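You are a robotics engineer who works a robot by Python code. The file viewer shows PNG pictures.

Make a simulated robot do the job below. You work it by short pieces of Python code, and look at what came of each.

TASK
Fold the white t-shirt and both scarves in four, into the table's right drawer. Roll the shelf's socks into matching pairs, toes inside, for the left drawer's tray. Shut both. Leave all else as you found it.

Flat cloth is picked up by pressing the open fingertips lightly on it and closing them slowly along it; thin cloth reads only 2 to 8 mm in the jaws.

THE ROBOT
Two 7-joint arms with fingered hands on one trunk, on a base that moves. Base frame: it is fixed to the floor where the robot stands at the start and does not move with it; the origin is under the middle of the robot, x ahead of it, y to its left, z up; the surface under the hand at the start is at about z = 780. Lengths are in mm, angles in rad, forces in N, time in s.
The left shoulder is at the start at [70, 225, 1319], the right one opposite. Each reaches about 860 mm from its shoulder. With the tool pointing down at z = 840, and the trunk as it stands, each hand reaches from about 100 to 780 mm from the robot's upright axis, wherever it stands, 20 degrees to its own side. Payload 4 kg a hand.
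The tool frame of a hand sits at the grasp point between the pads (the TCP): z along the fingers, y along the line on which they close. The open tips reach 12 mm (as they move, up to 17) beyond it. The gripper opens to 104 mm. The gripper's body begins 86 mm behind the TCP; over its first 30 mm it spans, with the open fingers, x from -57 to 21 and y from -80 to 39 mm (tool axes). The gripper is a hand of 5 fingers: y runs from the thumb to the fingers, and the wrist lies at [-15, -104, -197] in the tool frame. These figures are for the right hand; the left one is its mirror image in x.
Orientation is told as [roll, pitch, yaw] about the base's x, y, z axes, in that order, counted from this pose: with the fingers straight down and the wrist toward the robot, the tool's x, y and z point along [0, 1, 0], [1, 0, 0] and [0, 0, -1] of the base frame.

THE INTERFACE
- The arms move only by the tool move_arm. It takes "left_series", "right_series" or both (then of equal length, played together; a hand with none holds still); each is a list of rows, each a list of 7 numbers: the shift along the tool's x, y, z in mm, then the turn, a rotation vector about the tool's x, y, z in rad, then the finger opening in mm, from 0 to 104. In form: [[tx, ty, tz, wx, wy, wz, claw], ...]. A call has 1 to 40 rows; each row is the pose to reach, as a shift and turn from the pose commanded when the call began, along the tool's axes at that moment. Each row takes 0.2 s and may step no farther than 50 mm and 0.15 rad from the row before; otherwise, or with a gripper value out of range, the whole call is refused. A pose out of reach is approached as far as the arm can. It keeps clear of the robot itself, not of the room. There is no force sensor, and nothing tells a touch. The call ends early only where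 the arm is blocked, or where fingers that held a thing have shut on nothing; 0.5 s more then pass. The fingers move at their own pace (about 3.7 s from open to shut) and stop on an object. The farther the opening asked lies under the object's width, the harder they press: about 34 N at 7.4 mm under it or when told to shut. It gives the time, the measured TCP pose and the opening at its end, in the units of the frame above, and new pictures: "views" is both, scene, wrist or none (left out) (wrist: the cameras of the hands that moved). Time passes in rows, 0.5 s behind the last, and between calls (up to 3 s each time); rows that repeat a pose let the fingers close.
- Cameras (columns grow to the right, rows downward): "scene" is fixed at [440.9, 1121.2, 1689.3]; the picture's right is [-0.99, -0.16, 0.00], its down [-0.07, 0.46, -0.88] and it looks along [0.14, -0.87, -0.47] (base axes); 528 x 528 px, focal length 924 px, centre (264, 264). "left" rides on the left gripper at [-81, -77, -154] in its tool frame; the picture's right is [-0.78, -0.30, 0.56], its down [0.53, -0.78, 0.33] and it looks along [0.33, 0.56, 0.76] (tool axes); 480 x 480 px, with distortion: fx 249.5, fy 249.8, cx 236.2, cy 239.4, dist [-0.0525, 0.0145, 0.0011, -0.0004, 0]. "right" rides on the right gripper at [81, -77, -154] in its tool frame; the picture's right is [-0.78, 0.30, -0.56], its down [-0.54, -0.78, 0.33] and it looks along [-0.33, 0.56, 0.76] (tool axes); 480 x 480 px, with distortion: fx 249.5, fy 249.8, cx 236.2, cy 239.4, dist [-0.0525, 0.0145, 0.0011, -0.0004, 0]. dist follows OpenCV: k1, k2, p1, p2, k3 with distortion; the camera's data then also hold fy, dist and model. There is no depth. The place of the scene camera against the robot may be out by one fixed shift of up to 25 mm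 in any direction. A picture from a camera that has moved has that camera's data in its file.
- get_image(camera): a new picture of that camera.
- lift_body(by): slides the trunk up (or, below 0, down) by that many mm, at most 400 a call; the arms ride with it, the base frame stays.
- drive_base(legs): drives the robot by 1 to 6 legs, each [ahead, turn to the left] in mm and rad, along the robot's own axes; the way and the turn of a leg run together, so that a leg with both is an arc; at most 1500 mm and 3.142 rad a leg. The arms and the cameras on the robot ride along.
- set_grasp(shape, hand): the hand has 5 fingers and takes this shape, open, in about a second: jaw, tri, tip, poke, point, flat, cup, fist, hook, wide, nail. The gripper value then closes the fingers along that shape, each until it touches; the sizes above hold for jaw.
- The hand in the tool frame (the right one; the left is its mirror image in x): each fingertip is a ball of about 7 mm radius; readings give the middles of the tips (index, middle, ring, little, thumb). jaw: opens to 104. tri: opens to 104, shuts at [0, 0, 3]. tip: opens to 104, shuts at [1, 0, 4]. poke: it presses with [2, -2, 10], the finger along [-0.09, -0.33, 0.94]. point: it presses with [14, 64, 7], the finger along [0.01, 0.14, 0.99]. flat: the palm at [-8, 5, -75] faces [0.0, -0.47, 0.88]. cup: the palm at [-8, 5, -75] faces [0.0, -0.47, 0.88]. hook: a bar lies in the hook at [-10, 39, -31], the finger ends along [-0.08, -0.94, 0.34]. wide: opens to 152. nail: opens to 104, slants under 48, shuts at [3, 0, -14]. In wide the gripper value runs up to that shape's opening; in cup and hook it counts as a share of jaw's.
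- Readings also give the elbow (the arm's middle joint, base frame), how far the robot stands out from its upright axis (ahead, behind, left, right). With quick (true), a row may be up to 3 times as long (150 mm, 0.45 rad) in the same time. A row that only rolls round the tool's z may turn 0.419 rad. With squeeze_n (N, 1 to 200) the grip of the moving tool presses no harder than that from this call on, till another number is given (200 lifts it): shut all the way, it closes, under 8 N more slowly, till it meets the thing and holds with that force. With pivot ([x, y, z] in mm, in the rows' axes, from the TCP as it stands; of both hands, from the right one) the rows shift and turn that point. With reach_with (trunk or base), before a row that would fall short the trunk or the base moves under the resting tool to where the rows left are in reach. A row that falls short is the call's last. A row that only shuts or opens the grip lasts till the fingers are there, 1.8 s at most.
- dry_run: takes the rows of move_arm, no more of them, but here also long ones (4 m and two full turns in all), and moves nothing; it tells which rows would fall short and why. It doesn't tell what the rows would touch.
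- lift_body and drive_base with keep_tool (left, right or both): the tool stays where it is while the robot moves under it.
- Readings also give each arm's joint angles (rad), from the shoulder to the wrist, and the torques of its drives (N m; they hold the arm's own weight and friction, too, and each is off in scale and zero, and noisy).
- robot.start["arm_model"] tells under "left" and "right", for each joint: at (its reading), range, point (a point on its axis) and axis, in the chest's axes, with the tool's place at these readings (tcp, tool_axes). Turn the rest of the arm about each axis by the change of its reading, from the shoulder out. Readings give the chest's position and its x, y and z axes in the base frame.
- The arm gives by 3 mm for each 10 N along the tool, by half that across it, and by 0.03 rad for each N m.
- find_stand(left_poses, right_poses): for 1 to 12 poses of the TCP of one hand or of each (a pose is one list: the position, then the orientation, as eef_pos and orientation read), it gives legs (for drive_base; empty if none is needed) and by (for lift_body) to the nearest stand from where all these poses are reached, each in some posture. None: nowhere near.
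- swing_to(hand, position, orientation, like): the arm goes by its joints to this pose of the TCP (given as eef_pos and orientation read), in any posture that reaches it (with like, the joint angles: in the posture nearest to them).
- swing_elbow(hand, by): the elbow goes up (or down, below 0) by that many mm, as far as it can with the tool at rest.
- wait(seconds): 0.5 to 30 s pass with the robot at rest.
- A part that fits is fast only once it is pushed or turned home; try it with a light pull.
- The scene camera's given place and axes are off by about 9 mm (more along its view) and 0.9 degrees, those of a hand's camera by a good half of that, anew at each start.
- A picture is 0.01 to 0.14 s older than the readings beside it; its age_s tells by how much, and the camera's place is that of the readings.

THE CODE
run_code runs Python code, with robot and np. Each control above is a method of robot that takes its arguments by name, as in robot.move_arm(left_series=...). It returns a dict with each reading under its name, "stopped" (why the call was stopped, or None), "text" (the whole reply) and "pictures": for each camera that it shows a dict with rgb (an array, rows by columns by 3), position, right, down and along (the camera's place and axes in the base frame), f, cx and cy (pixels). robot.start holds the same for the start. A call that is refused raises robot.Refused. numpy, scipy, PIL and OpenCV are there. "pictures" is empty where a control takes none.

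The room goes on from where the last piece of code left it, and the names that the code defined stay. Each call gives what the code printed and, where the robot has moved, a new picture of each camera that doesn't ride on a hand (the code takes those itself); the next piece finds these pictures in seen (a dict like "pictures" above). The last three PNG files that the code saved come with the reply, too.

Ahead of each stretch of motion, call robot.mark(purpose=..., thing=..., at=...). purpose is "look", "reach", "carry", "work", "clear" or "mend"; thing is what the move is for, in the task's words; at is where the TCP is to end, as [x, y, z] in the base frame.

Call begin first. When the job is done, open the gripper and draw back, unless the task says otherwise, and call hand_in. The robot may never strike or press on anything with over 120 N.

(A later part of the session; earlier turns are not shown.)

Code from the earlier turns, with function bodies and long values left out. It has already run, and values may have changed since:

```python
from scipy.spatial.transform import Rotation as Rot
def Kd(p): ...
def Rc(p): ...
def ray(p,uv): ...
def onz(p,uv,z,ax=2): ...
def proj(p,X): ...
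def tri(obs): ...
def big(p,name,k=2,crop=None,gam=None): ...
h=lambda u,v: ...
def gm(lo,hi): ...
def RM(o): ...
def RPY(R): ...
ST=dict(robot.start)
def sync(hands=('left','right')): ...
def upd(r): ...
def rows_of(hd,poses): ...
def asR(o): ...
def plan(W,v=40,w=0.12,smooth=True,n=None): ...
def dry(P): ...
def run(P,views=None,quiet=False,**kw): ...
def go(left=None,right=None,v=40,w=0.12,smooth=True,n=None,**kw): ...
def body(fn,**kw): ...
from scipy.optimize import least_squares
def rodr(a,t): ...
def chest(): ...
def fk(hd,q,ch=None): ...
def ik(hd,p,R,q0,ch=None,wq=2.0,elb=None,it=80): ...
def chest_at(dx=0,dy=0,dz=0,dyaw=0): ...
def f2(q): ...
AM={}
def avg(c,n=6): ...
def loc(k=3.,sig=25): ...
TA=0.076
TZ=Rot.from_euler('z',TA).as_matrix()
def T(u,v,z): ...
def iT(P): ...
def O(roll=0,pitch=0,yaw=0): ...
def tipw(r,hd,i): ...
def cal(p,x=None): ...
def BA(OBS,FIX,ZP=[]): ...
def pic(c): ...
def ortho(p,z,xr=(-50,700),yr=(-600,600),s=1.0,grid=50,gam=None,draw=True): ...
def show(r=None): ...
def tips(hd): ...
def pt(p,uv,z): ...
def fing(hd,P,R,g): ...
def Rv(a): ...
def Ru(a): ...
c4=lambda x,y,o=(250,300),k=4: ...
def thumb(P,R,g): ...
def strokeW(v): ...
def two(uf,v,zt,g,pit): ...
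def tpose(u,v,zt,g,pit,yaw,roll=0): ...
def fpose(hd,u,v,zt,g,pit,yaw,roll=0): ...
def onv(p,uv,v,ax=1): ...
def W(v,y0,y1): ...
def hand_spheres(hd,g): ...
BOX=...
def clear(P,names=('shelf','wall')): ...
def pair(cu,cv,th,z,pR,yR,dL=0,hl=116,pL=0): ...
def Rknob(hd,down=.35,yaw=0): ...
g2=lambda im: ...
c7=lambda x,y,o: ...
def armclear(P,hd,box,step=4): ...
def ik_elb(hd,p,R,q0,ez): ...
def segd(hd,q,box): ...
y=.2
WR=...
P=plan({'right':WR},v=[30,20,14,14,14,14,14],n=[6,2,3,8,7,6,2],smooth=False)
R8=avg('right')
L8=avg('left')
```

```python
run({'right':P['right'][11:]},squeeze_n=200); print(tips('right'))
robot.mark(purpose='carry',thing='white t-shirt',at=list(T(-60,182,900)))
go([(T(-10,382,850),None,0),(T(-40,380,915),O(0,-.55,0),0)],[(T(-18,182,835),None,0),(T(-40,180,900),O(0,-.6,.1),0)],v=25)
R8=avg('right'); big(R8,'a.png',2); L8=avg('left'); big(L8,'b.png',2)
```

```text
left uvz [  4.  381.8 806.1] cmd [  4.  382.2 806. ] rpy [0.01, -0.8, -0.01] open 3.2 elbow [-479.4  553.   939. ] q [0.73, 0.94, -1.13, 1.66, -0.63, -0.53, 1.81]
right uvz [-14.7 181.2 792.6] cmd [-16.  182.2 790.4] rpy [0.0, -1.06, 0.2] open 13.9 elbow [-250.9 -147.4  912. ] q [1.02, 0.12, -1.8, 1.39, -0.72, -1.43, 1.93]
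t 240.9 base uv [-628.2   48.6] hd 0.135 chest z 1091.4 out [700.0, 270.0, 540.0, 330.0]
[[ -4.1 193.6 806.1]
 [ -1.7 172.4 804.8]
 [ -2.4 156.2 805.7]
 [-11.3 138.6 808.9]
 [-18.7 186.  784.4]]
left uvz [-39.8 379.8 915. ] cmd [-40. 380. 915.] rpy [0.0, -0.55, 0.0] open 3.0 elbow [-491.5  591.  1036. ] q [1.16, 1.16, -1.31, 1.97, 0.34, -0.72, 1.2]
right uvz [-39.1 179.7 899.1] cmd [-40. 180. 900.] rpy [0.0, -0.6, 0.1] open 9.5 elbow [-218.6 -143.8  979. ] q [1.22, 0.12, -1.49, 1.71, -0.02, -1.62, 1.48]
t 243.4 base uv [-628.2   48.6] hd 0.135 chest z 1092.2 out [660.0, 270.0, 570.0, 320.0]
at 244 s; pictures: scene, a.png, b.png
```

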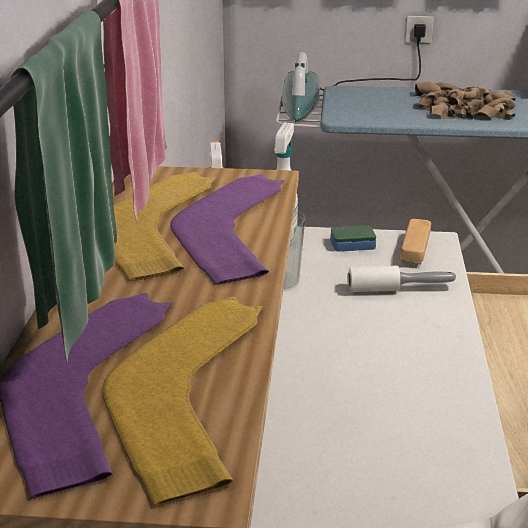

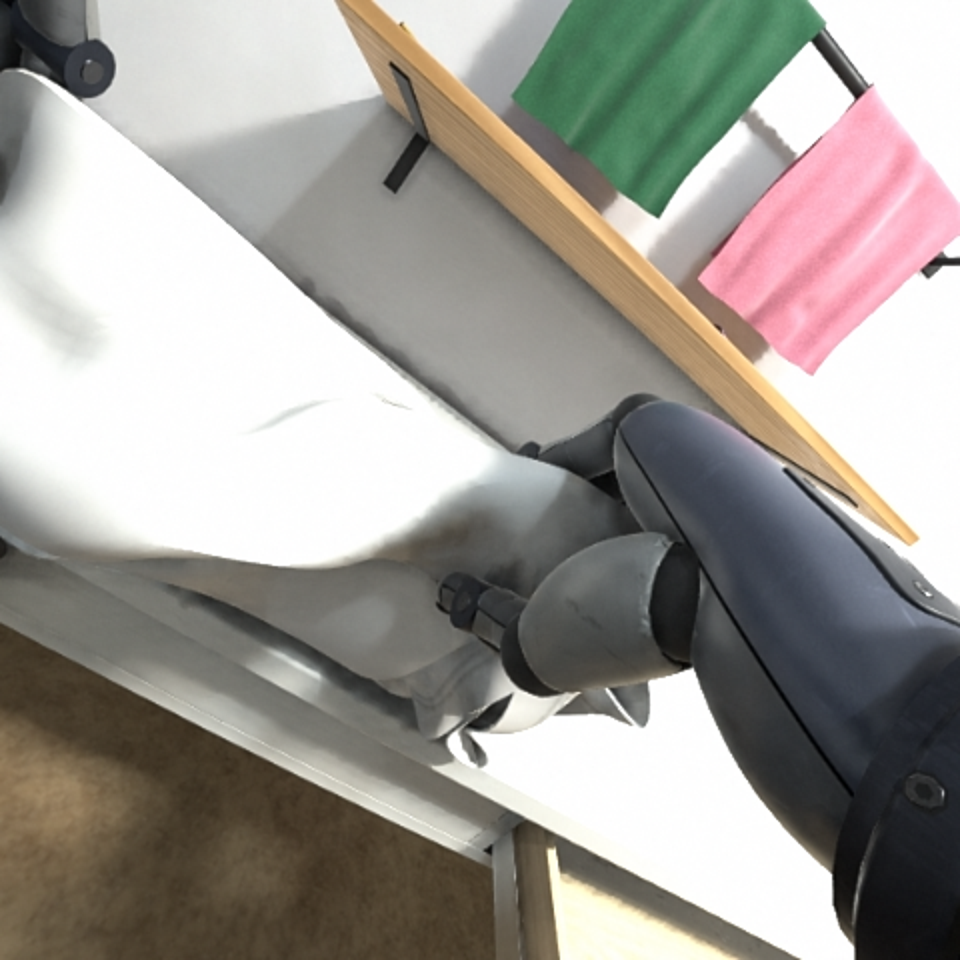

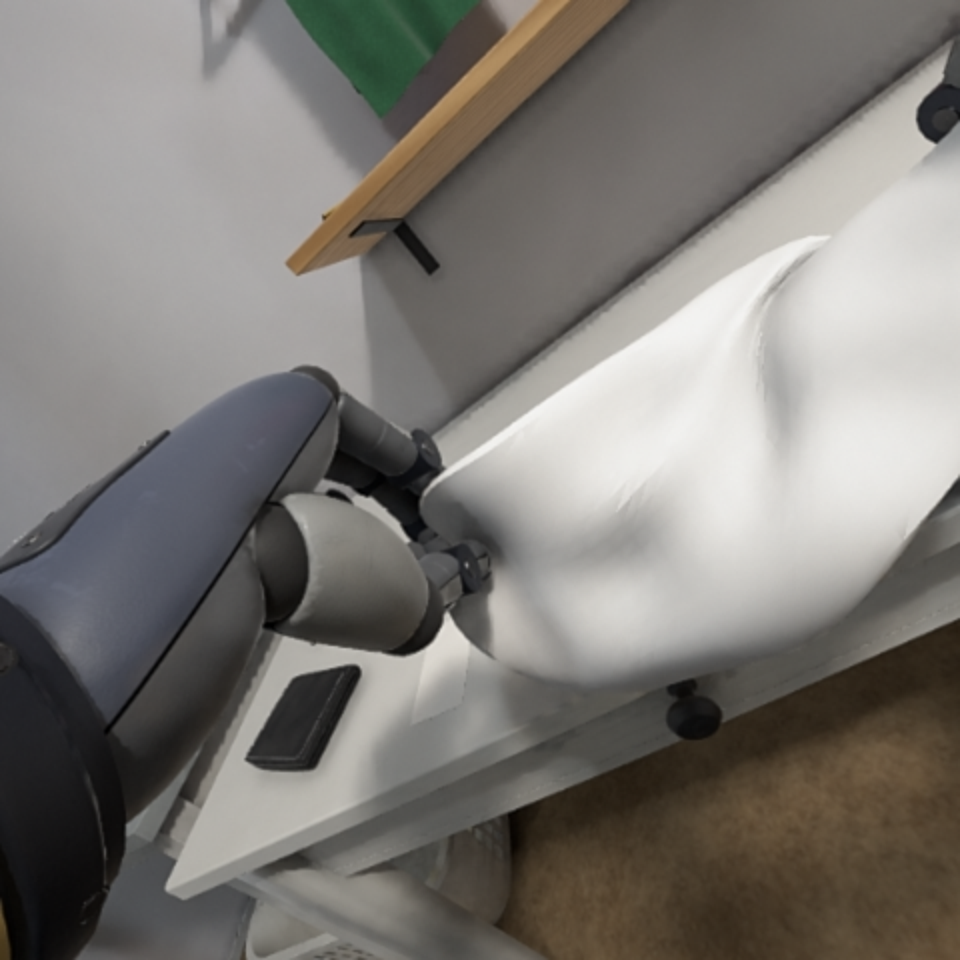

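```python
show()
def sidepair(v,z,pit,uL=-62,lean=0.3):
    RL=Rv(-lean)@O(0,pit,-1.57); RR=O(0,pit,-1.57)
    return (T(uL,v,z),RL,0),(T(uL-200,v,z-12),RR,0)
SW=[sidepair(-490,1060,-.4,lean=0.1),sidepair(-400,950,-.4,lean=.2),sidepair(-270,830,-.45),sidepair(-170,750,-.5),sidepair(-135,722,-.5,uL=-45)]
lp=[[*map(float,w[0][0]),*map(float,RPY(w[0][1]))] for w in SW]; rp=[[*map(float,w[1][0]),*map(float,RPY(w[1][1]))] for w in SW]
r=robot.find_stand(left_poses=lp,right_poses=rp); print(r['text'])
def chest_for(u,v,hd_,z):
    cp,cR=chest(); b=ST['robot x, y, heading']; Z=Rot.from_euler('z',hd_+TA-b[2]).as_matrix()
    c=Z@(cp-[b[0],b[1],0])+T(u,v,0); c[2]=z; return c,Z@cR
def wr(hd,p,R): return p+R@np.array([-15 if hd=='right' else 15,-104,-197.])
def standinfo(u,v,hd_,z,SW):
    c,cR=chest_for(u,v,hd_,z); out=[]
    for k,hd in enumerate(('left','right')):
        sh=np.array([70,225 if hd=='left' else -225,0])
        W_=[(wr(hd,*w[k][:2])-c)@cR for w in SW]
        out.append([(int(np.linalg.norm(x-sh)),int(x[0]),int(x[1])) for x in W_])
    return out
for st in((-628,48,-.6,1092),(-628,48,-.75,1092),(-660,-80,-.45,1092),(-660,-150,-.3,1092)): print(st,*standinfo(*st,SW),sep='\n   ')
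```

```text
left uvz [-39.8 379.8 915. ] cmd [-40. 380. 915.] rpy [0.0, -0.55, 0.0] open 3.0 elbow [-491.5  591.  1036. ] q [1.16, 1.16, -1.31, 1.97, 0.34, -0.72, 1.2]
right uvz [-39.1 179.7 899.1] cmd [-40. 180. 900.] rpy [0.0, -0.6, 0.1] open 9.5 elbow [-218.6 -143.8  979. ] q [1.22, 0.12, -1.49, 1.71, -0.02, -1.62, 1.48]
t 243.4 base uv [-628.2   48.6] hd 0.135 chest z 1092.2 out [660.0, 270.0, 570.0, 320.0]
legs: [[225.0, 0.0], [0.0, -1.047]]
by: 0.0
(-628, 48, -0.6, 1092)
   [(640, 674, 45), (554, 612, 109), (475, 525, 212), (463, 467, 300), (481, 462, 337)]
   [(462, 496, -76), (435, 445, -5), (467, 368, 105), (533, 308, 190), (574, 302, 228)]
(-628, 48, -0.75, 1092)
   [(609, 664, 145), (523, 592, 199), (447, 491, 288), (441, 420, 366), (461, 409, 403)]
   [(499, 506, -1), (472, 445, 61), (498, 351, 159), (557, 279, 234), (596, 268, 271)]
(-660, -80, -0.45, 1092)
   [(602, 642, 73), (527, 591, 145), (473, 521, 261), (485, 477, 356), (510, 477, 394)]
   [(441, 448, -20), (442, 409, 57), (512, 350, 178), (598, 303, 272), (641, 303, 310)]
(-660, -150, -0.3, 1092)
   [(591, 622, 43), (522, 581, 123), (481, 530, 247), (503, 501, 348), (532, 507, 385)]
   [(413, 415, -20), (430, 389, 63), (521, 348, 191), (619, 317, 290), (664, 323, 328)]
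at 244 s; pictures: scene
```

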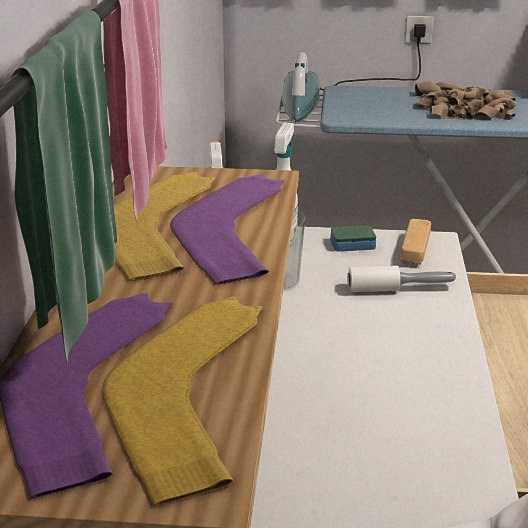

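```python
P=plan({'left':[(T(-45,375,1030),O(0,-.55,0),0),(T(-100,365,1165),O(0,-.6,-.05),0)],'right':[(T(-45,173,1018),O(0,-.55,0),0),(T(-105,163,1153),O(0,-.6,-.05),0)]},v=28)
r=dry(P)
if 'short' not in r['text']:
    robot.mark(purpose='carry',thing='white t-shirt',at=list(T(-62,-490,1060)))
    run(P)
    r=body('drive_base',legs=[[0,-0.885]])
    R8=pic('right'); big(R8,'a.png',2); L8=pic('left'); big(L8,'b.png',2)
```

```text
10 rows: every row is in reach
left fingertips at the last pose, as now bent (base frame): [[138.0, 352.0, 1169.0], [133.0, 368.0, 1167.0], [125.0, 386.0, 1167.0], [120.0, 401.0, 1178.0], [123.0, 357.0, 1166.0]]
right fingertips at the last pose, as now bent (base frame): [[151.0, 163.0, 1158.0], [146.0, 143.0, 1157.0], [142.0, 126.0, 1159.0], [136.0, 111.0, 1168.0], [129.0, 161.0, 1148.0]]
left uvz [-101.1  365.8 1165.5] cmd [-100.  365. 1165.] rpy [0.0, -0.6, -0.05] open 3.0 elbow [-507.   599.2 1116. ] q [1.72, 1.23, -1.14, 2.07, 1.09, -1.06, 0.78]
right uvz [-105.5  162.8 1153.3] cmd [-105.  163. 1153.] rpy [-0.01, -0.6, -0.04] open 8.7 elbow [-219.8 -107.6 1191. ] q [1.87, 0.01, -1.33, 1.73, 0.61, -2.01, 1.49]
t 246.9 base uv [-628.2   48.6] hd 0.135 chest z 1091.3 out [600.0, 270.0, 580.0, 310.0]
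left uvz [ -47.4 -162.  1165.3] cmd [ -47.4 -162.  1165.3] rpy [0.0, -0.6, -0.94] open 3.0 elbow [-127.8  310.6 1116. ] q [1.72, 1.26, -1.13, 2.11, 1.1, -1.07, 0.79]
right uvz [-206.9 -286.5 1153.1] cmd [-206.9 -286.5 1153.1] rpy [0.01, -0.6, -0.94] open 8.4 elbow [-490.1 -364.8 1194. ] q [1.88, 0.01, -1.32, 1.77, 0.61, -2.05, 1.51]
t 250.0 base uv [-627.3   48.9] hd -0.760 chest z 1093.7 out [600.0, 270.0, 580.0, 310.0]
at 251 s; pictures: scene, a.png, b.png
```

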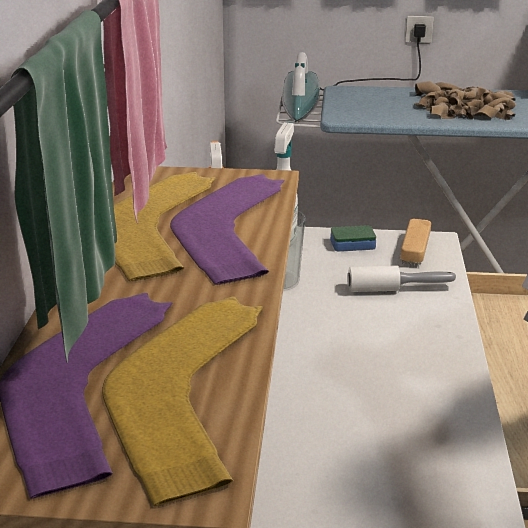

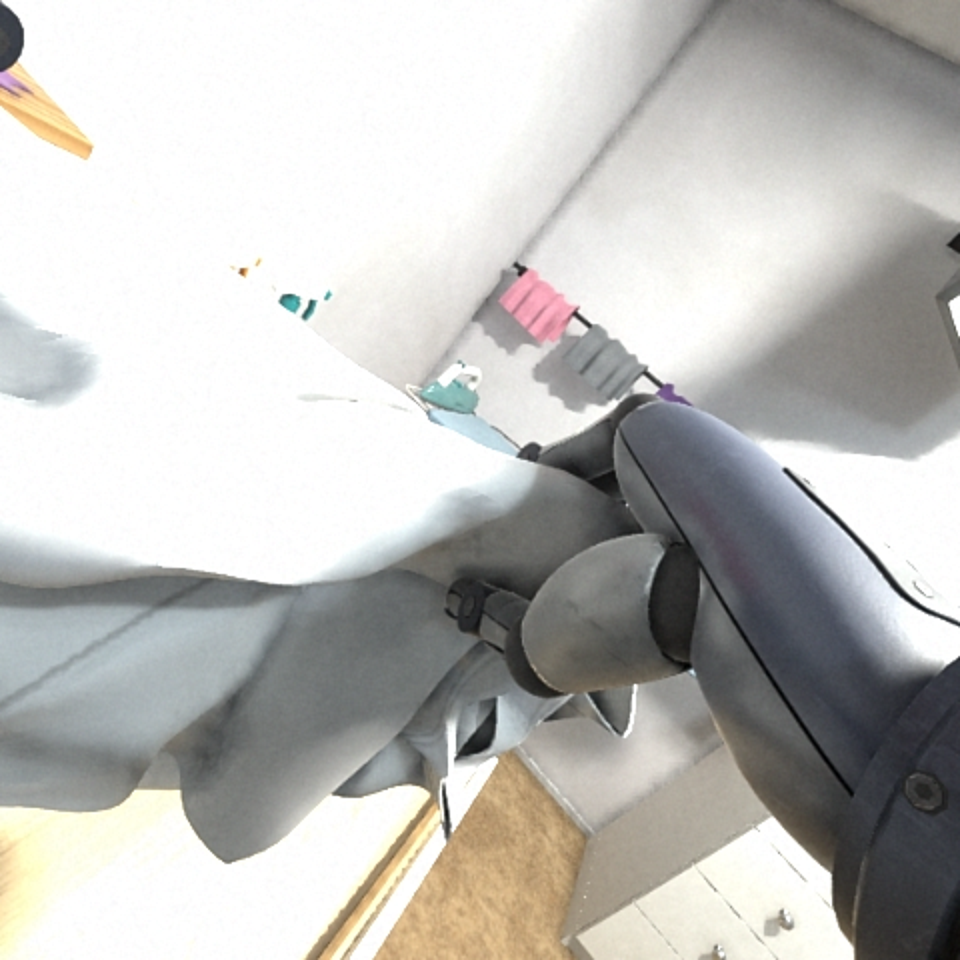

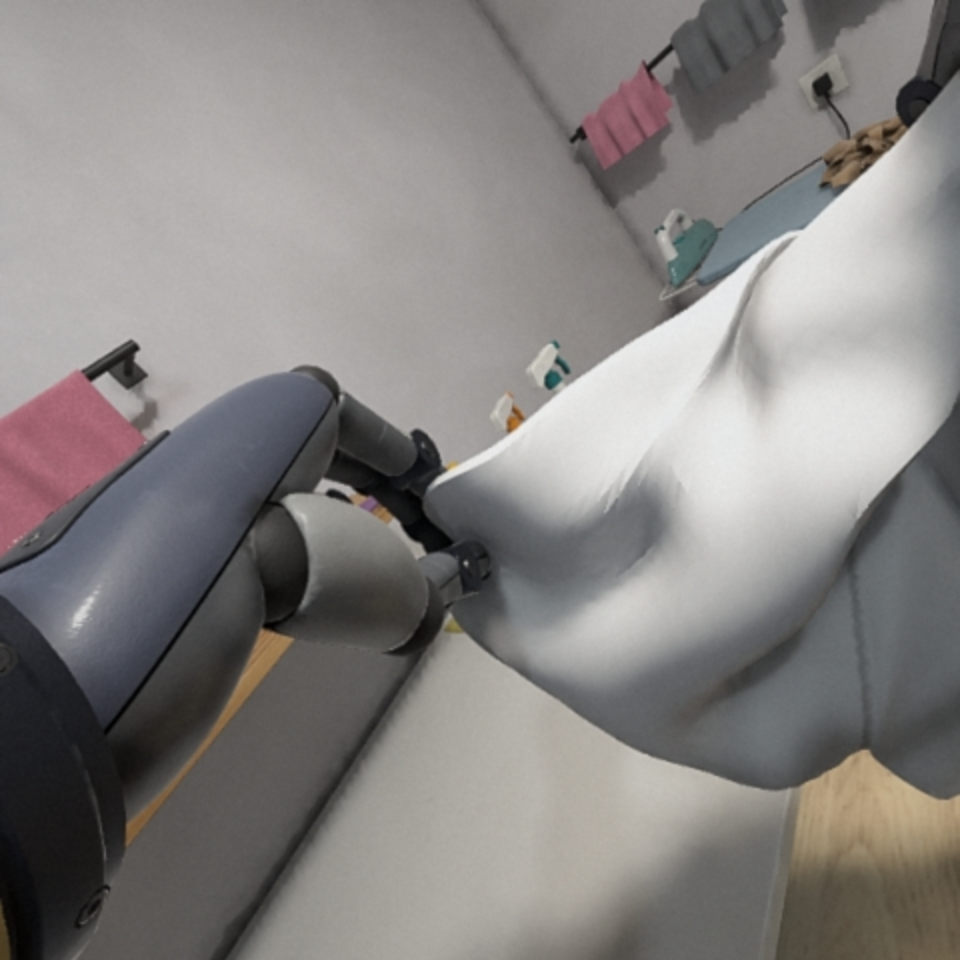

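```python
def sidepair(v,z,pit,uL=-62,lean=0.3,yR=-1.57,d=208):
    RL=Rv(-lean)@O(0,pit,-1.57); RR=O(0,pit,yR)
    return (T(uL,v,z),RL,0),(T(uL-d,v,z-12),RR,0)
SW=[sidepair(-420,1120,-.55,uL=-65,lean=.05,yR=-1.45),sidepair(-495,1060,-.5,lean=0.1),sidepair(-470,1000,-.45,lean=.15),sidepair(-390,925,-.45,lean=.2),sidepair(-310,850,-.45,lean=.3,yR=-1.45)]
SW[0]=((T(-62,-385,1125),Rv(-.05)@O(0,-.55,-1.35),0),(T(-262,-440,1113),O(0,-.55,-1.35),0))
P=plan({'left':[w[0] for w in SW],'right':[w[1] for w in SW]},v=[32,28,22,25,25],w=.1)
clear(P,('table','drawerR')); r=dry(P); armclear(P,'left','table'); armclear(P,'right','drawerR')
if 'short' not in r['text']:
    robot.mark(purpose='carry',thing='white t-shirt',at=list(SW[-1][0][0]))
    run(P)
    R8=pic('right'); big(R8,'a.png',2); L8=pic('left'); big(L8,'b.png',2)
```

```text
clearance {'left-table': (79.9, 24, 4), 'left-drawerR': (90.1, 24, 4), 'right-table': (238.8, 24, 18), 'right-drawerR': (77.8, 24, 4), 'hands': (-20.2, 19)}
24 rows: every row is in reach
left fingertips at the last pose, as now bent (base frame): [[206.0, -329.0, 851.0], [222.0, -324.0, 855.0], [238.0, -314.0, 861.0], [248.0, -311.0, 877.0], [210.0, -313.0, 852.0]]
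right fingertips at the last pose, as now bent (base frame): [[13.0, -346.0, 841.0], [-4.0, -345.0, 840.0], [-23.0, -343.0, 842.0], [-38.0, -341.0, 852.0], [6.0, -323.0, 834.0]]
arm axis to table 258 last q [1.21, 0.74, -1.23, 1.58, 1.17, -0.54, -0.1]
arm axis to drawerR 274 last q [1.8, -0.03, -2.01, 1.72, 1.05, -2.0, 2.44]
left uvz [ -63.  -309.6  851.4] cmd [ -62. -310.  850.] rpy [0.33, -0.43, -1.71] open 2.9 elbow [-107.8  203.8 1000. ] q [1.14, 0.89, -1.32, 1.72, 0.97, -0.4, 0.04]
right uvz [-271.  -309.5  837.5] cmd [-270. -310.  838.] rpy [0.0, -0.45, -1.46] open 8.0 elbow [-453.3 -342.6 1106. ] q [1.65, -0.13, -2.02, 1.72, 0.96, -2.05, 2.52]
t 258.0 base uv [-627.2   48.9] hd -0.760 chest z 1093.0 out [690.0, 270.0, 520.0, 310.0]
at 259 s; pictures: scene, a.png, b.png
```

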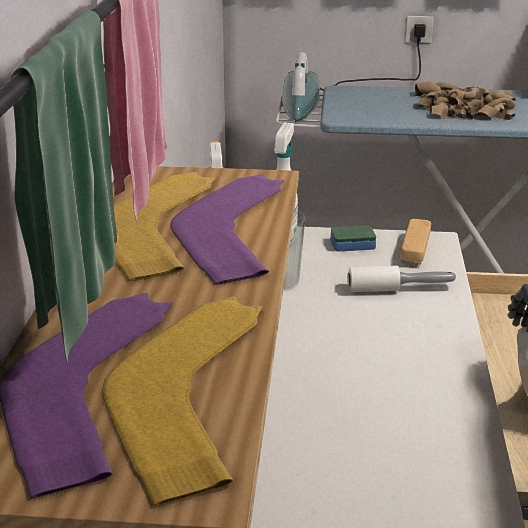

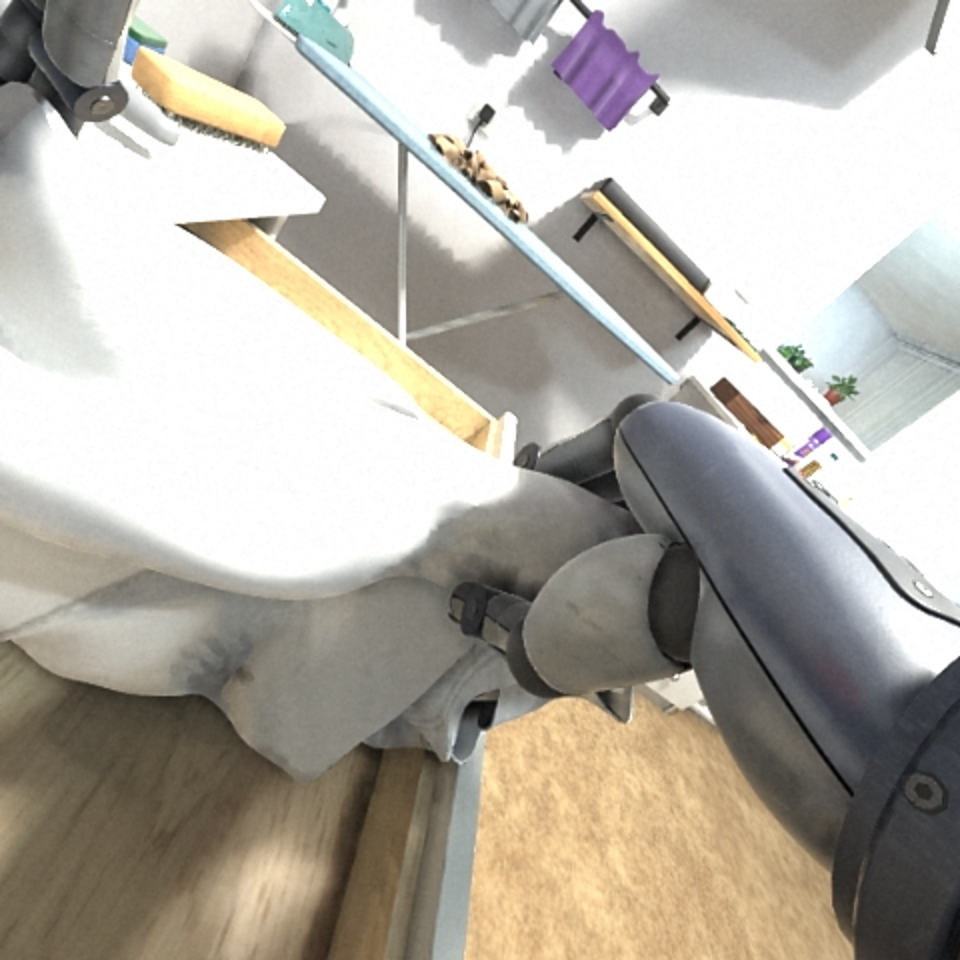

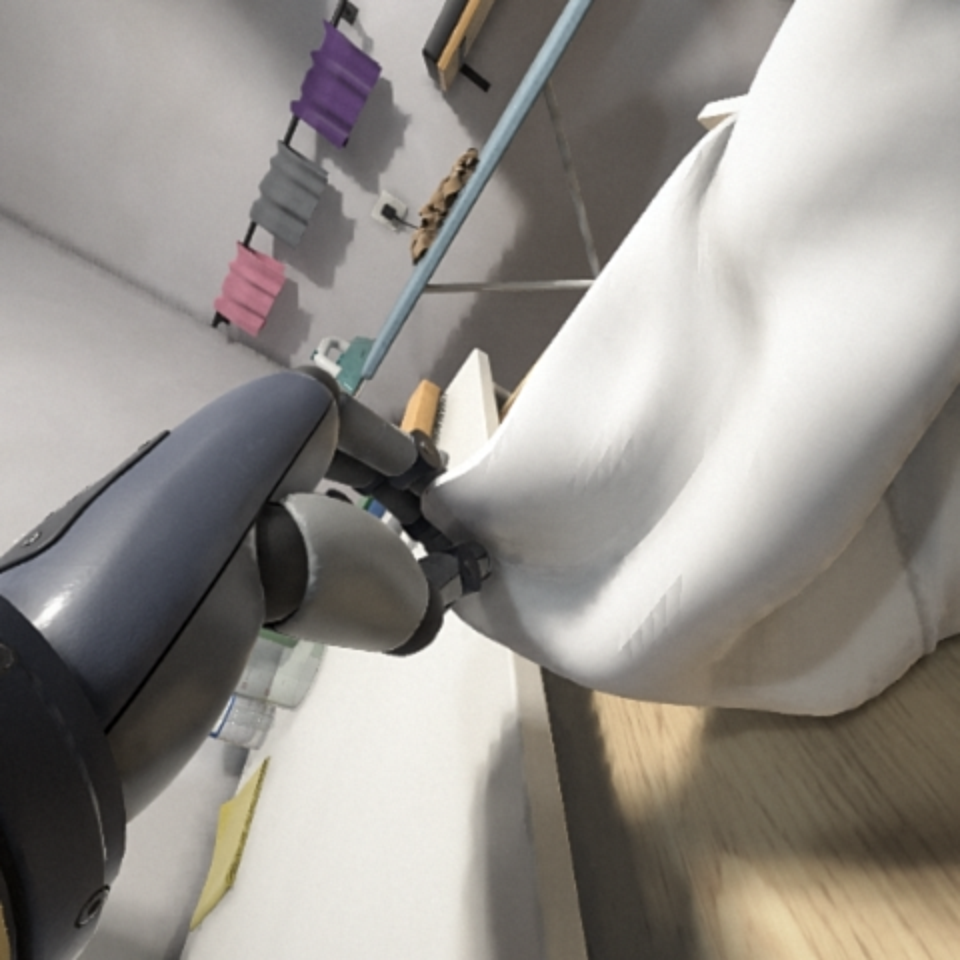

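```python
print(iT(L8['position']),iT(R8['position']),np.linalg.norm(L8['position']-R8['position']))
def sidepair(v,z,pit,uL=-62,lean=0.3,yR=-1.57,d=208):
    RL=Rv(-lean)@O(0,pit,-1.57); RR=O(0,pit,yR)
    return (T(uL,v,z),RL,0),(T(uL-d,v,z-12),RR,0)
SW=[sidepair(-265,815,-.45,uL=-55,lean=.15,yR=-1.1,d=205)]
P=plan({'left':[w[0] for w in SW],'right':[w[1] for w in SW]},v=20,w=.1)
clear({k:v[-1:] for k,v in P.items()},('table','drawerR')); r=dry(P)
if 'short' not in r['text']:
    run(P)
    r=body('drive_base',legs=[[0,0.45]],keep_tool='both')
    SW=[sidepair(-200,765,-.45,uL=-52,lean=.2,yR=-1.05,d=203),sidepair(-150,728,-.5,uL=-42,lean=.25,yR=-1.0,d=203)]
    P=plan({'left':[w[0] for w in SW],'right':[w[1] for w in SW]},v=20,w=.1)
    BOX['sideR']=([-340,-42,667],[0,-30,731]); BOX['frontR']=([-357,-745,667],[-339,-30,746])
    c=clear(P,('table','sideR','frontR')); r=dry(P); armclear(P,'right','frontR',2); armclear(P,'left','table',2)
```

```text
[-172.  -171.6  921.2] [-206.6 -167.1  945.9] 42.80913977594484
clearance {'left-table': (42.9, 1, 2), 'left-drawerR': (54.9, 1, 4), 'right-table': (244.0, 1, 0), 'right-drawerR': (42.8, 1, 4), 'hands': (53.2, 1)}
4 rows: every row is in reach
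left fingertips at the last pose, as now bent (base frame): [[210.0, -283.0, 817.0], [226.0, -278.0, 818.0], [243.0, -269.0, 821.0], [256.0, -265.0, 836.0], [214.0, -268.0, 817.0]]
right fingertips at the last pose, as now bent (base frame): [[26.0, -295.0, 805.0], [8.0, -301.0, 805.0], [-10.0, -307.0, 807.0], [-26.0, -309.0, 817.0], [8.0, -278.0, 797.0]]
left uvz [ -56.4 -264.8  816.2] cmd [ -55. -265.  815.] rpy [0.17, -0.44, -1.63] open 2.9 elbow [-110.3  237.1 1012. ] q [1.15, 1.0, -1.45, 1.7, 1.38, -0.25, -0.24]
right uvz [-262.1 -265.3  802.4] cmd [-260. -265.  803.] rpy [0.0, -0.45, -1.1] open 7.8 elbow [-461.1 -352.  1057. ] q [1.5, -0.09, -2.02, 1.85, 0.6, -2.0, 2.33]
t 260.5 base uv [-627.3   48.9] hd -0.760 chest z 1094.1 out [670.0, 270.0, 540.0, 310.0]
left uvz [ -55.  -264.6  814.9] cmd [ -55.  -264.6  814.9] rpy [0.17, -0.44, -1.64] open 2.9 elbow [-186.5  224.8  971. ] q [1.19, 0.29, -1.38, 1.25, 1.71, -0.47, -0.76]
right uvz [-261.1 -263.   799. ] cmd [-261.1 -263.   799. ] rpy [0.0, -0.43, -1.09] open 7.6 elbow [-339.2 -345.2 1110. ] q [1.67, 0.24, -2.25, 2.21, 0.91, -2.06, 2.84]
t 265.1 base uv [-626.7   45.6] hd -0.301 chest z 1093.7 out [690.0, 270.0, 350.0, 390.0]
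clearance {'left-table': (-2.5, 8, 3), 'left-sideR': (31.9, 8, 6), 'left-frontR': (179.5, 8, 18), 'right-table': (222.5, 8, 7), 'right-sideR': (34.8, 8, 6), 'right-frontR': (24.2, 8, 16), 'hands': (54.0, 1)}
8 rows: every row is in reach
left fingertips at the last pose, as now bent (base frame): [[214.0, -168.0, 730.0], [229.0, -163.0, 733.0], [246.0, -153.0, 737.0], [257.0, -149.0, 753.0], [218.0, -152.0, 729.0]]
right fingertips at the last pose, as now bent (base frame): [[32.0, -177.0, 721.0], [16.0, -184.0, 719.0], [-2.0, -191.0, 722.0], [-17.0, -195.0, 731.0], [15.0, -161.0, 711.0]]
arm axis to frontR 107 last q [1.52, -0.18, -2.37, 1.9, 1.01, -2.0, 2.98]
arm axis to table 104 last q [0.9, 0.5, -1.21, 1.36, 1.87, -0.46, -1.22]
at 265 s; pictures: scene
```

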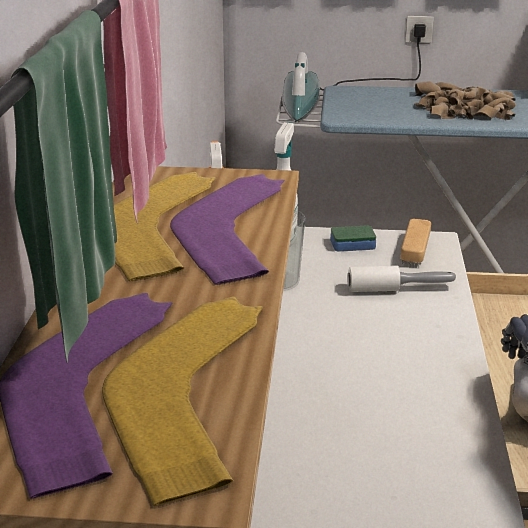

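```python
SW=[sidepair(-205,765,-.45,uL=-56,lean=.22,yR=-1.05,d=203),sidepair(-140,724,-.6,uL=-52,lean=.3,yR=-1.0,d=200)]
P=plan({'left':[w[0] for w in SW],'right':[w[1] for w in SW]},v=20,w=.1)
c=clear(P,('table','sideR','frontR')); r=dry(P)
ok='short' not in r['text'] and min(v[0] for v in c.values())>3
if ok:
    run(P)
    a,b=SW[-1]
    P=plan({'left':[(a[0]+TZ@[-3,0,10],None,50),(a[0]+TZ@[-15,40,55],None,55),(T(-110,-30,900),O(0,-.3,-1.0),60)],'right':[(b[0]+TZ@[0,0,12],None,55),(b[0]+TZ@[0,40,65],None,60),(T(-270,-190,890),O(0,-.3,-.3),60)]},v=[15,22,35],n=[9,3,4],smooth=False)
    c=clear(P,('table','sideR','frontR')); r=dry(P)
    if 'short' not in r['text'] and min(v[0] for v in c.values())>2:
        robot.mark(purpose='clear',thing='white t-shirt',at=list(T(-110,-30,900)))
        run(P)
    R8=avg('right'); big(R8,'a.png',2); L8=avg('left'); big(L8,'b.png',2)
```

```text
clearance {'left-table': (8.8, 8, 3), 'left-sideR': (14.0, 8, 6), 'left-frontR': (167.4, 7, 18), 'right-table': (231.7, 8, 7), 'right-sideR': (18.1, 8, 6), 'right-frontR': (5.9, 8, 16), 'hands': (53.2, 3)}
8 rows: right hand would fall short: row 8 (row 8: joint 6, 7 at its end (1 is at the shoulder); short by 10.0 mm and 0.017 rad; another posture of the arm reaches the last pose; with reach_with the robot looks for a place from which the rows are in reach)
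left fingertips at the last pose, as now bent (base frame): [[203.0, -158.0, 727.0], [218.0, -153.0, 730.0], [235.0, -144.0, 735.0], [245.0, -139.0, 750.0], [207.0, -143.0, 725.0]]
right fingertips at the last pose, as now bent (base frame): [[24.0, -168.0, 719.0], [8.0, -174.0, 717.0], [-10.0, -181.0, 719.0], [-26.0, -184.0, 727.0], [8.0, -152.0, 707.0]]
at 266 s; pictures: scene
```

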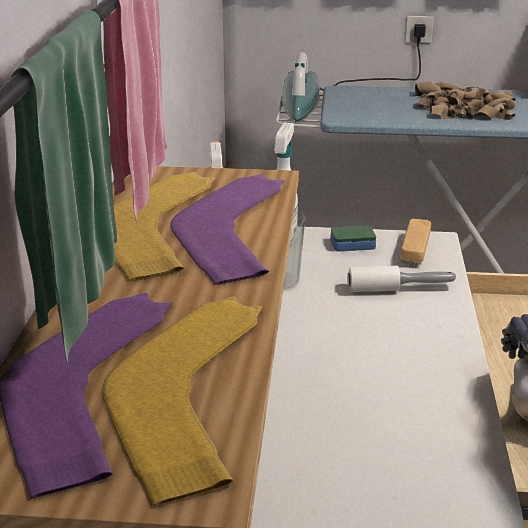

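```python
for yR,pR in((-.85,-.45),(-.7,-.45),(-.6,-.4)):
    SW=[sidepair(-205,765,-.45,uL=-56,lean=.22,yR=(yR-1.05)/2,d=203),sidepair(-140,724,-.6,uL=-52,lean=.3,yR=-1.0,d=200)]
    SW[1]=(SW[1][0],(T(-252,-140,715),O(0,pR,yR),0))
    P=plan({'left':[w[0] for w in SW],'right':[w[1] for w in SW]},v=20,w=.1)
    c=clear(P,('table','sideR','frontR')); r=dry(P)
    ok='short' not in r['text'] and min(v[0] for v in c.values())>3
    if ok: break
if ok:
    run(P)
    a,b=SW[-1]
    P=plan({'left':[(a[0]+TZ@[-3,0,10],None,50),(a[0]+TZ@[-15,40,55],None,55),(T(-110,-30,900),O(0,-.3,-1.0),60)],'right':[(b[0]+TZ@[0,0,14],None,55),(b[0]+TZ@[0,35,65],O(0,pR,yR+.1),60),(T(-230,-200,890),O(0,-.3,-.1),60)]},v=[15,22,35],n=[9,3,4],smooth=False)
    c=clear(P,('table','sideR','frontR')); r=dry(P)
    if 'short' not in r['text'] and min(v[0] for v in c.values())>2:
        robot.mark(purpose='clear',thing='white t-shirt',at=list(T(-110,-30,900)))
        run(P)
    R8=avg('right'); big(R8,'a.png',2); L8=avg('left'); big(L8,'b.png',2)
```

```text
clearance {'left-table': (8.8, 8, 3), 'left-sideR': (14.0, 8, 6), 'left-frontR': (167.4, 7, 18), 'right-table': (228.1, 8, 7), 'right-sideR': (34.4, 8, 6), 'right-frontR': (24.1, 8, 6), 'hands': (57.7, 1)}
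8 rows: every row is in reach
left fingertips at the last pose, as now bent (base frame): [[203.0, -158.0, 727.0], [218.0, -153.0, 730.0], [235.0, -144.0, 735.0], [245.0, -139.0, 750.0], [207.0, -143.0, 725.0]]
right fingertips at the last pose, as now bent (base frame): [[26.0, -166.0, 719.0], [11.0, -174.0, 718.0], [-5.0, -184.0, 721.0], [-20.0, -190.0, 730.0], [6.0, -152.0, 711.0]]
left uvz [ -52.9 -139.5  725.2] cmd [ -52. -140.  724.] rpy [0.36, -0.57, -1.77] open 2.9 elbow [-261.2  323.8  870. ] q [0.7, 0.52, -0.99, 1.38, 2.0, -0.51, -1.57]
right uvz [-253.3 -137.5  715.4] cmd [-252. -140.  715.] rpy [0.01, -0.44, -0.85] open 7.4 elbow [-307.8 -235.3 1025. ] q [1.42, -0.11, -2.31, 1.95, 0.76, -2.06, 2.83]
t 268.4 base uv [-626.7   45.6] hd -0.301 chest z 1092.9 out [650.0, 270.0, 440.0, 310.0]
clearance {'left-table': (9.1, 1, 3), 'left-sideR': (14.9, 1, 6), 'left-frontR': (167.3, 9, 18), 'right-table': (207.7, 15, 0), 'right-sideR': (35.3, 1, 6), 'right-frontR': (24.5, 1, 6), 'hands': (77.3, 14)}
19 rows: every row is in reach
left fingertips at the last pose, as now bent (base frame): [[146.0, -54.0, 900.0], [156.0, -41.0, 900.0], [166.0, -24.0, 902.0], [178.0, -14.0, 914.0], [141.0, -39.0, 902.0]]
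right fingertips at the last pose, as now bent (base frame): [[53.0, -210.0, 891.0], [47.0, -228.0, 892.0], [41.0, -243.0, 894.0], [38.0, -259.0, 905.0], [27.0, -210.0, 887.0]]
left uvz [-112.3  -30.6  900.8] cmd [-110.  -30.  900.] rpy [0.0, -0.3, -1.0] open 59.7 elbow [-245.6  435.9  992. ] q [1.03, 0.96, -1.07, 2.22, 0.88, -0.93, 0.58]
right uvz [-231.9 -199.3  891. ] cmd [-230. -200.  890.] rpy [-0.0, -0.3, -0.1] open 58.7 elbow [-447.8 -441.3 1200. ] q [2.04, 0.65, -2.22, 2.52, 0.48, -1.3, 1.97]
t 273.4 base uv [-626.7   45.6] hd -0.301 chest z 1093.4 out [580.0, 270.0, 540.0, 520.0]
at 273 s; pictures: scene, a.png, b.png
```

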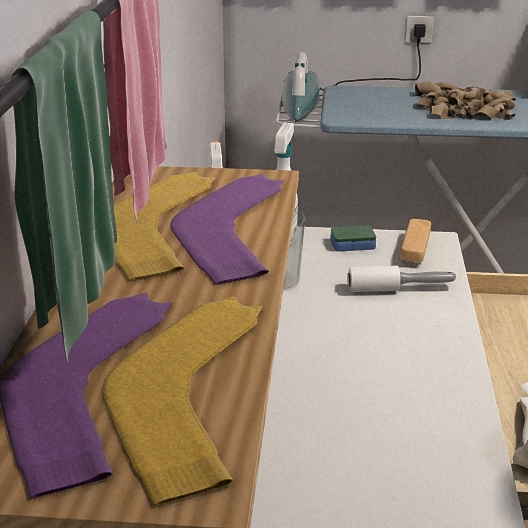

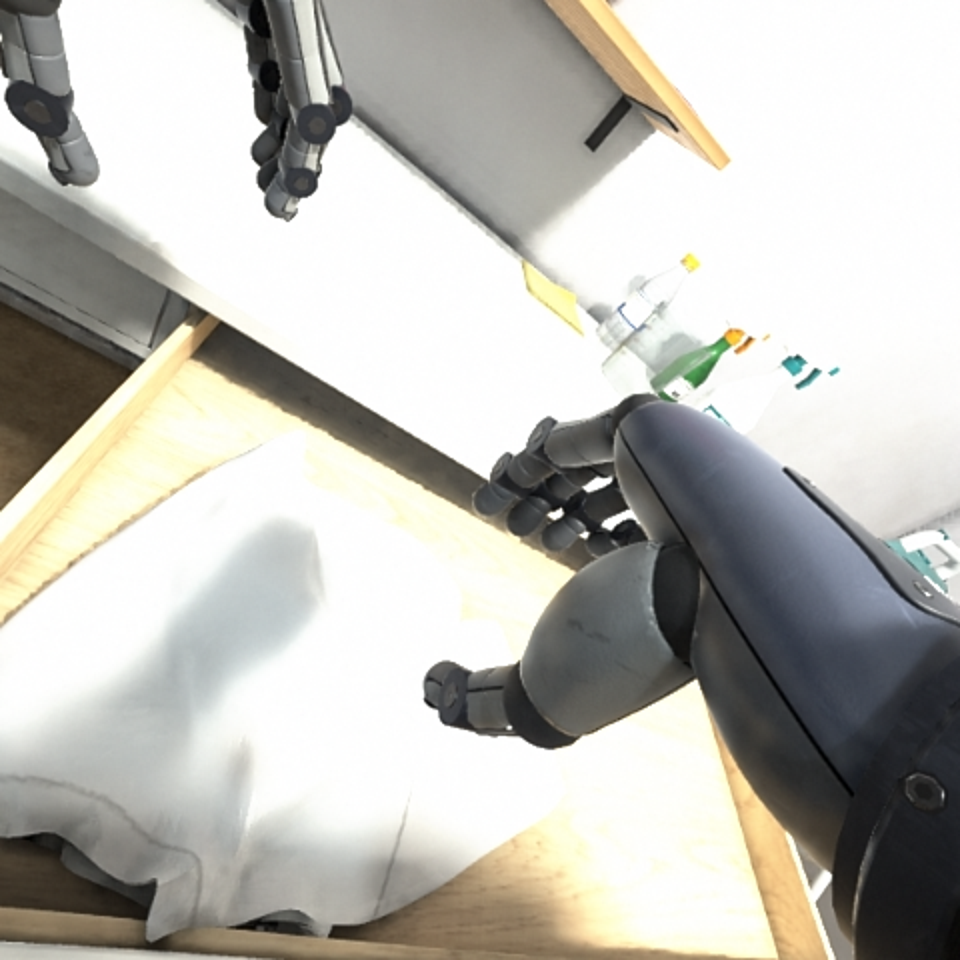

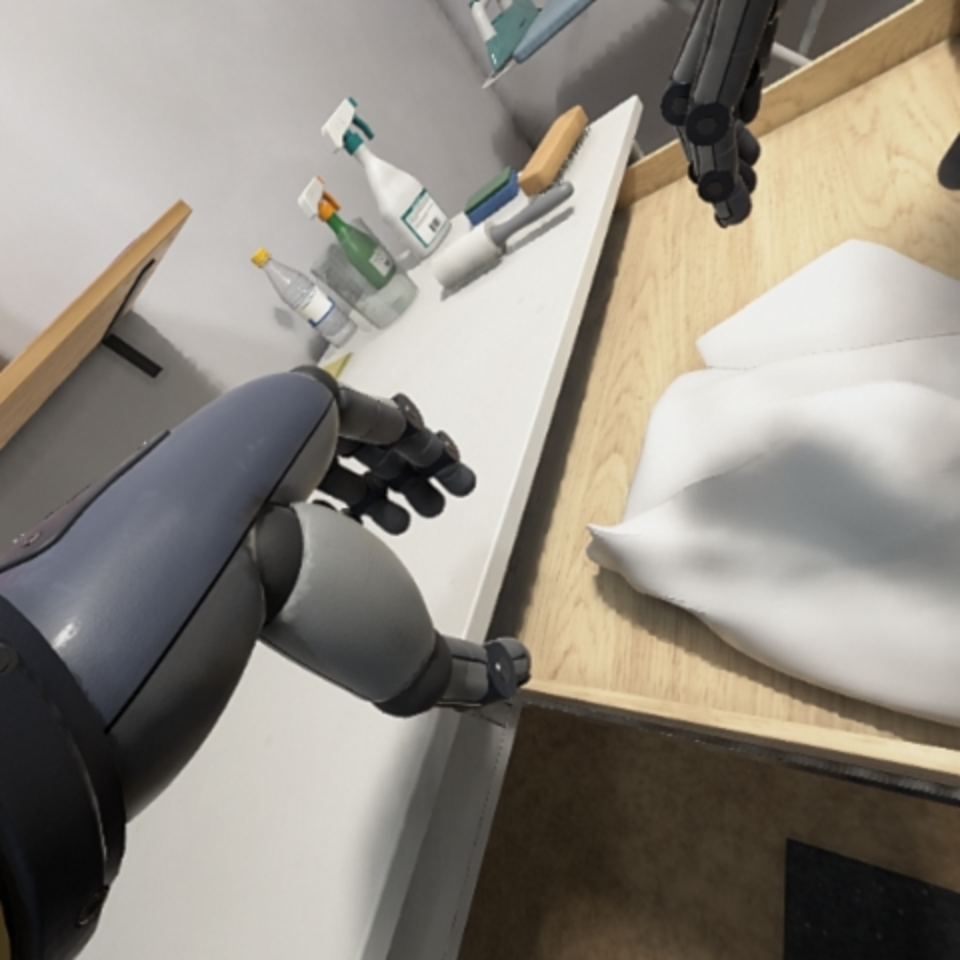

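```python
ortho(L8,700,xr=(-400,50),yr=(-600,20),s=1.6,grid=25,gam=loc(2.5,15)).save('a.png')
ortho(R8,700,xr=(-400,50),yr=(-600,20),s=1.6,grid=25,gam=loc(2.5,15)).save('b.png')
print(iT(L8['position']),iT(R8['position']))
for n_,a,b in(('corner',(588,526),(305,428)),('sleeve tip',(853,239),(565,775)),('hump kink',(640,505),(318,545))):
    X,e=tri([(L8,h(*a)),(R8,h(*b))]); print(n_,iT(X),e)
```

```text
[-248.7   26.8 1018.8] [-342.1 -105.8 1016.9]
corner [ -53.2 -138.   750.5] [2.9, 2.9]
sleeve tip [-215.9 -443.4  697.3] [5.2, 5.2]
hump kink [ -43.1 -213.3  639.2] [12.7, 12.7]
at 273 s; pictures: a.png, b.png
```

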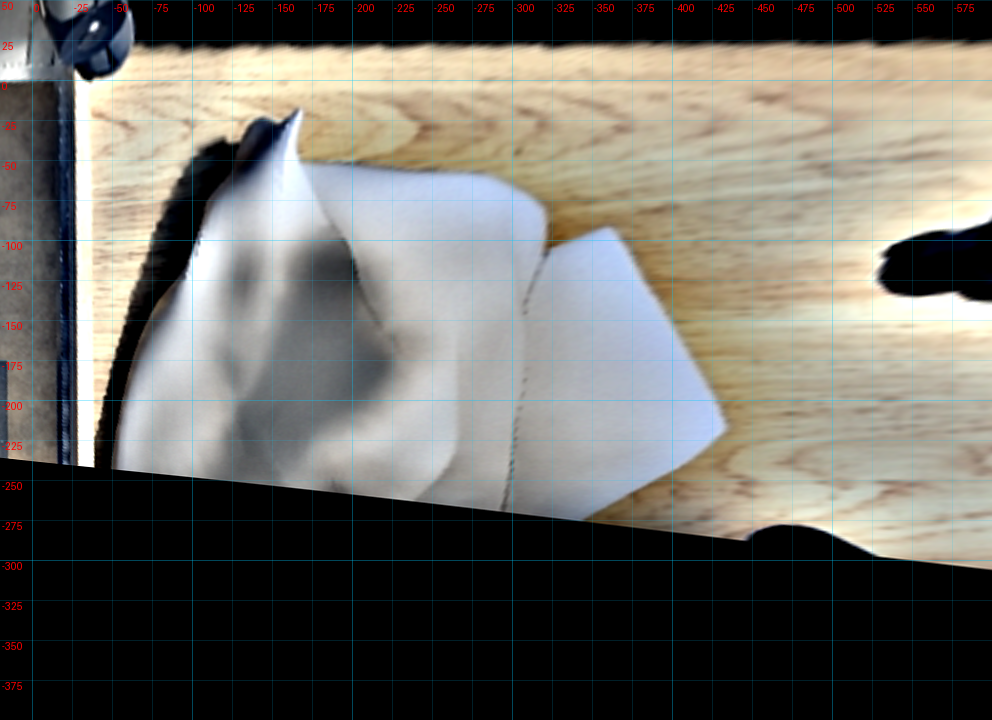

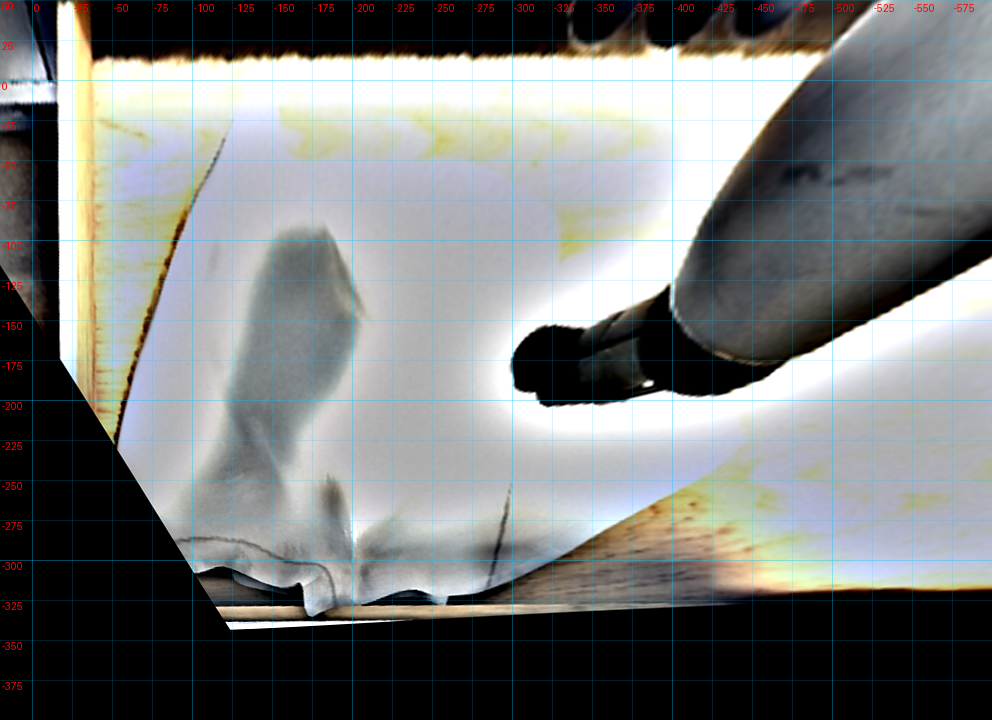

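```python
WL=[(T(-75,-115,800),O(0,-.4,-1.05),56),(T(-68,-140,755),O(0,-.35,-1.1),56),(T(-66,-142,733),O(0,-.35,-1.1),56),(None,None,0),(None,None,0)]
P=plan({'left':WL},v=[30,20,12,10,10],n=[3,2,2,9,2],smooth=False)
c=clear(P,('table','sideR')); r=dry(P)
if 'short' not in r['text'] and min(v[0] for v in c.values())>3:
    robot.mark(purpose='mend',thing='white t-shirt',at=list(T(-66,-142,733)))
    run(P)
    R8=avg('right'); big(R8,'a.png',2); L8=avg('left'); big(L8,'b.png',2)
```

```text
clearance {'left-table': (2.6, 10, 10), 'left-sideR': (48.4, 10, 6)}
21 rows: every row is in reach
left fingertips at the last pose, as now bent (base frame): [[208.0, -181.0, 743.0], [223.0, -172.0, 743.0], [237.0, -162.0, 747.0], [249.0, -153.0, 759.0], [177.0, -117.0, 718.0]]
at 273 s; pictures: scene
```

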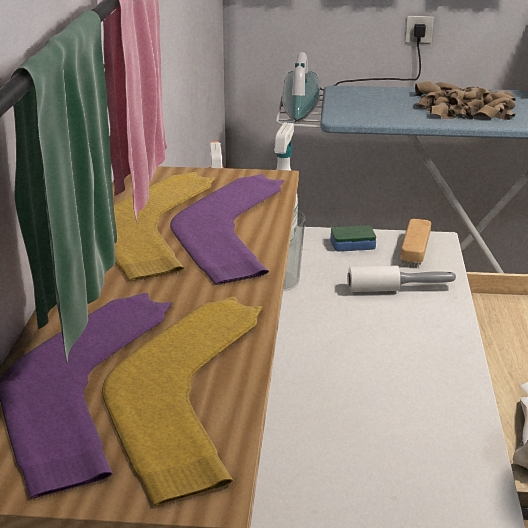

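```python
Rt=Rv(-.2)@O(0,-.15,-1.15)
WL=[(T(-80,-120,800),Rt,54),(T(-72,-142,755),Rt,54),(T(-70,-143,731),Rt,54),(None,None,0),(None,None,0)]
P=plan({'left':WL},v=[30,20,12,10,10],n=[3,2,2,9,2],smooth=False)
c=clear(P,('table','sideR')); r=dry(P)
if 'short' not in r['text'] and min(v[0] for v in c.values())>3:
    robot.mark(purpose='mend',thing='white t-shirt',at=list(T(-70,-143,731)))
    run(P)
    R8=avg('right'); big(R8,'a.png',2); L8=avg('left'); big(L8,'b.png',2)
```

```text
clearance {'left-table': (12.4, 11, 10), 'left-sideR': (54.4, 11, 5)}
22 rows: every row is in reach
left fingertips at the last pose, as now bent (base frame): [[203.0, -183.0, 735.0], [217.0, -175.0, 738.0], [231.0, -167.0, 745.0], [242.0, -161.0, 760.0], [175.0, -115.0, 720.0]]
left uvz [ -71.  -142.4  731.4] cmd [ -70. -143.  731.] rpy [0.18, -0.23, -1.19] open 5.3 elbow [-222.2  308.8  914. ] q [0.92, 0.52, -1.3, 1.68, 0.54, -0.74, 0.39]
right uvz [-232.3 -199.8  891.3] cmd [-230. -200.  890.] rpy [-0.0, -0.31, -0.1] open 58.7 elbow [-447.8 -441.3 1200. ] q [2.04, 0.65, -2.22, 2.52, 0.48, -1.3, 1.97]
t 280.1 base uv [-626.7   45.6] hd -0.301 chest z 1093.4 out [640.0, 270.0, 420.0, 520.0]
at 280 s; pictures: scene, a.png, b.png
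```

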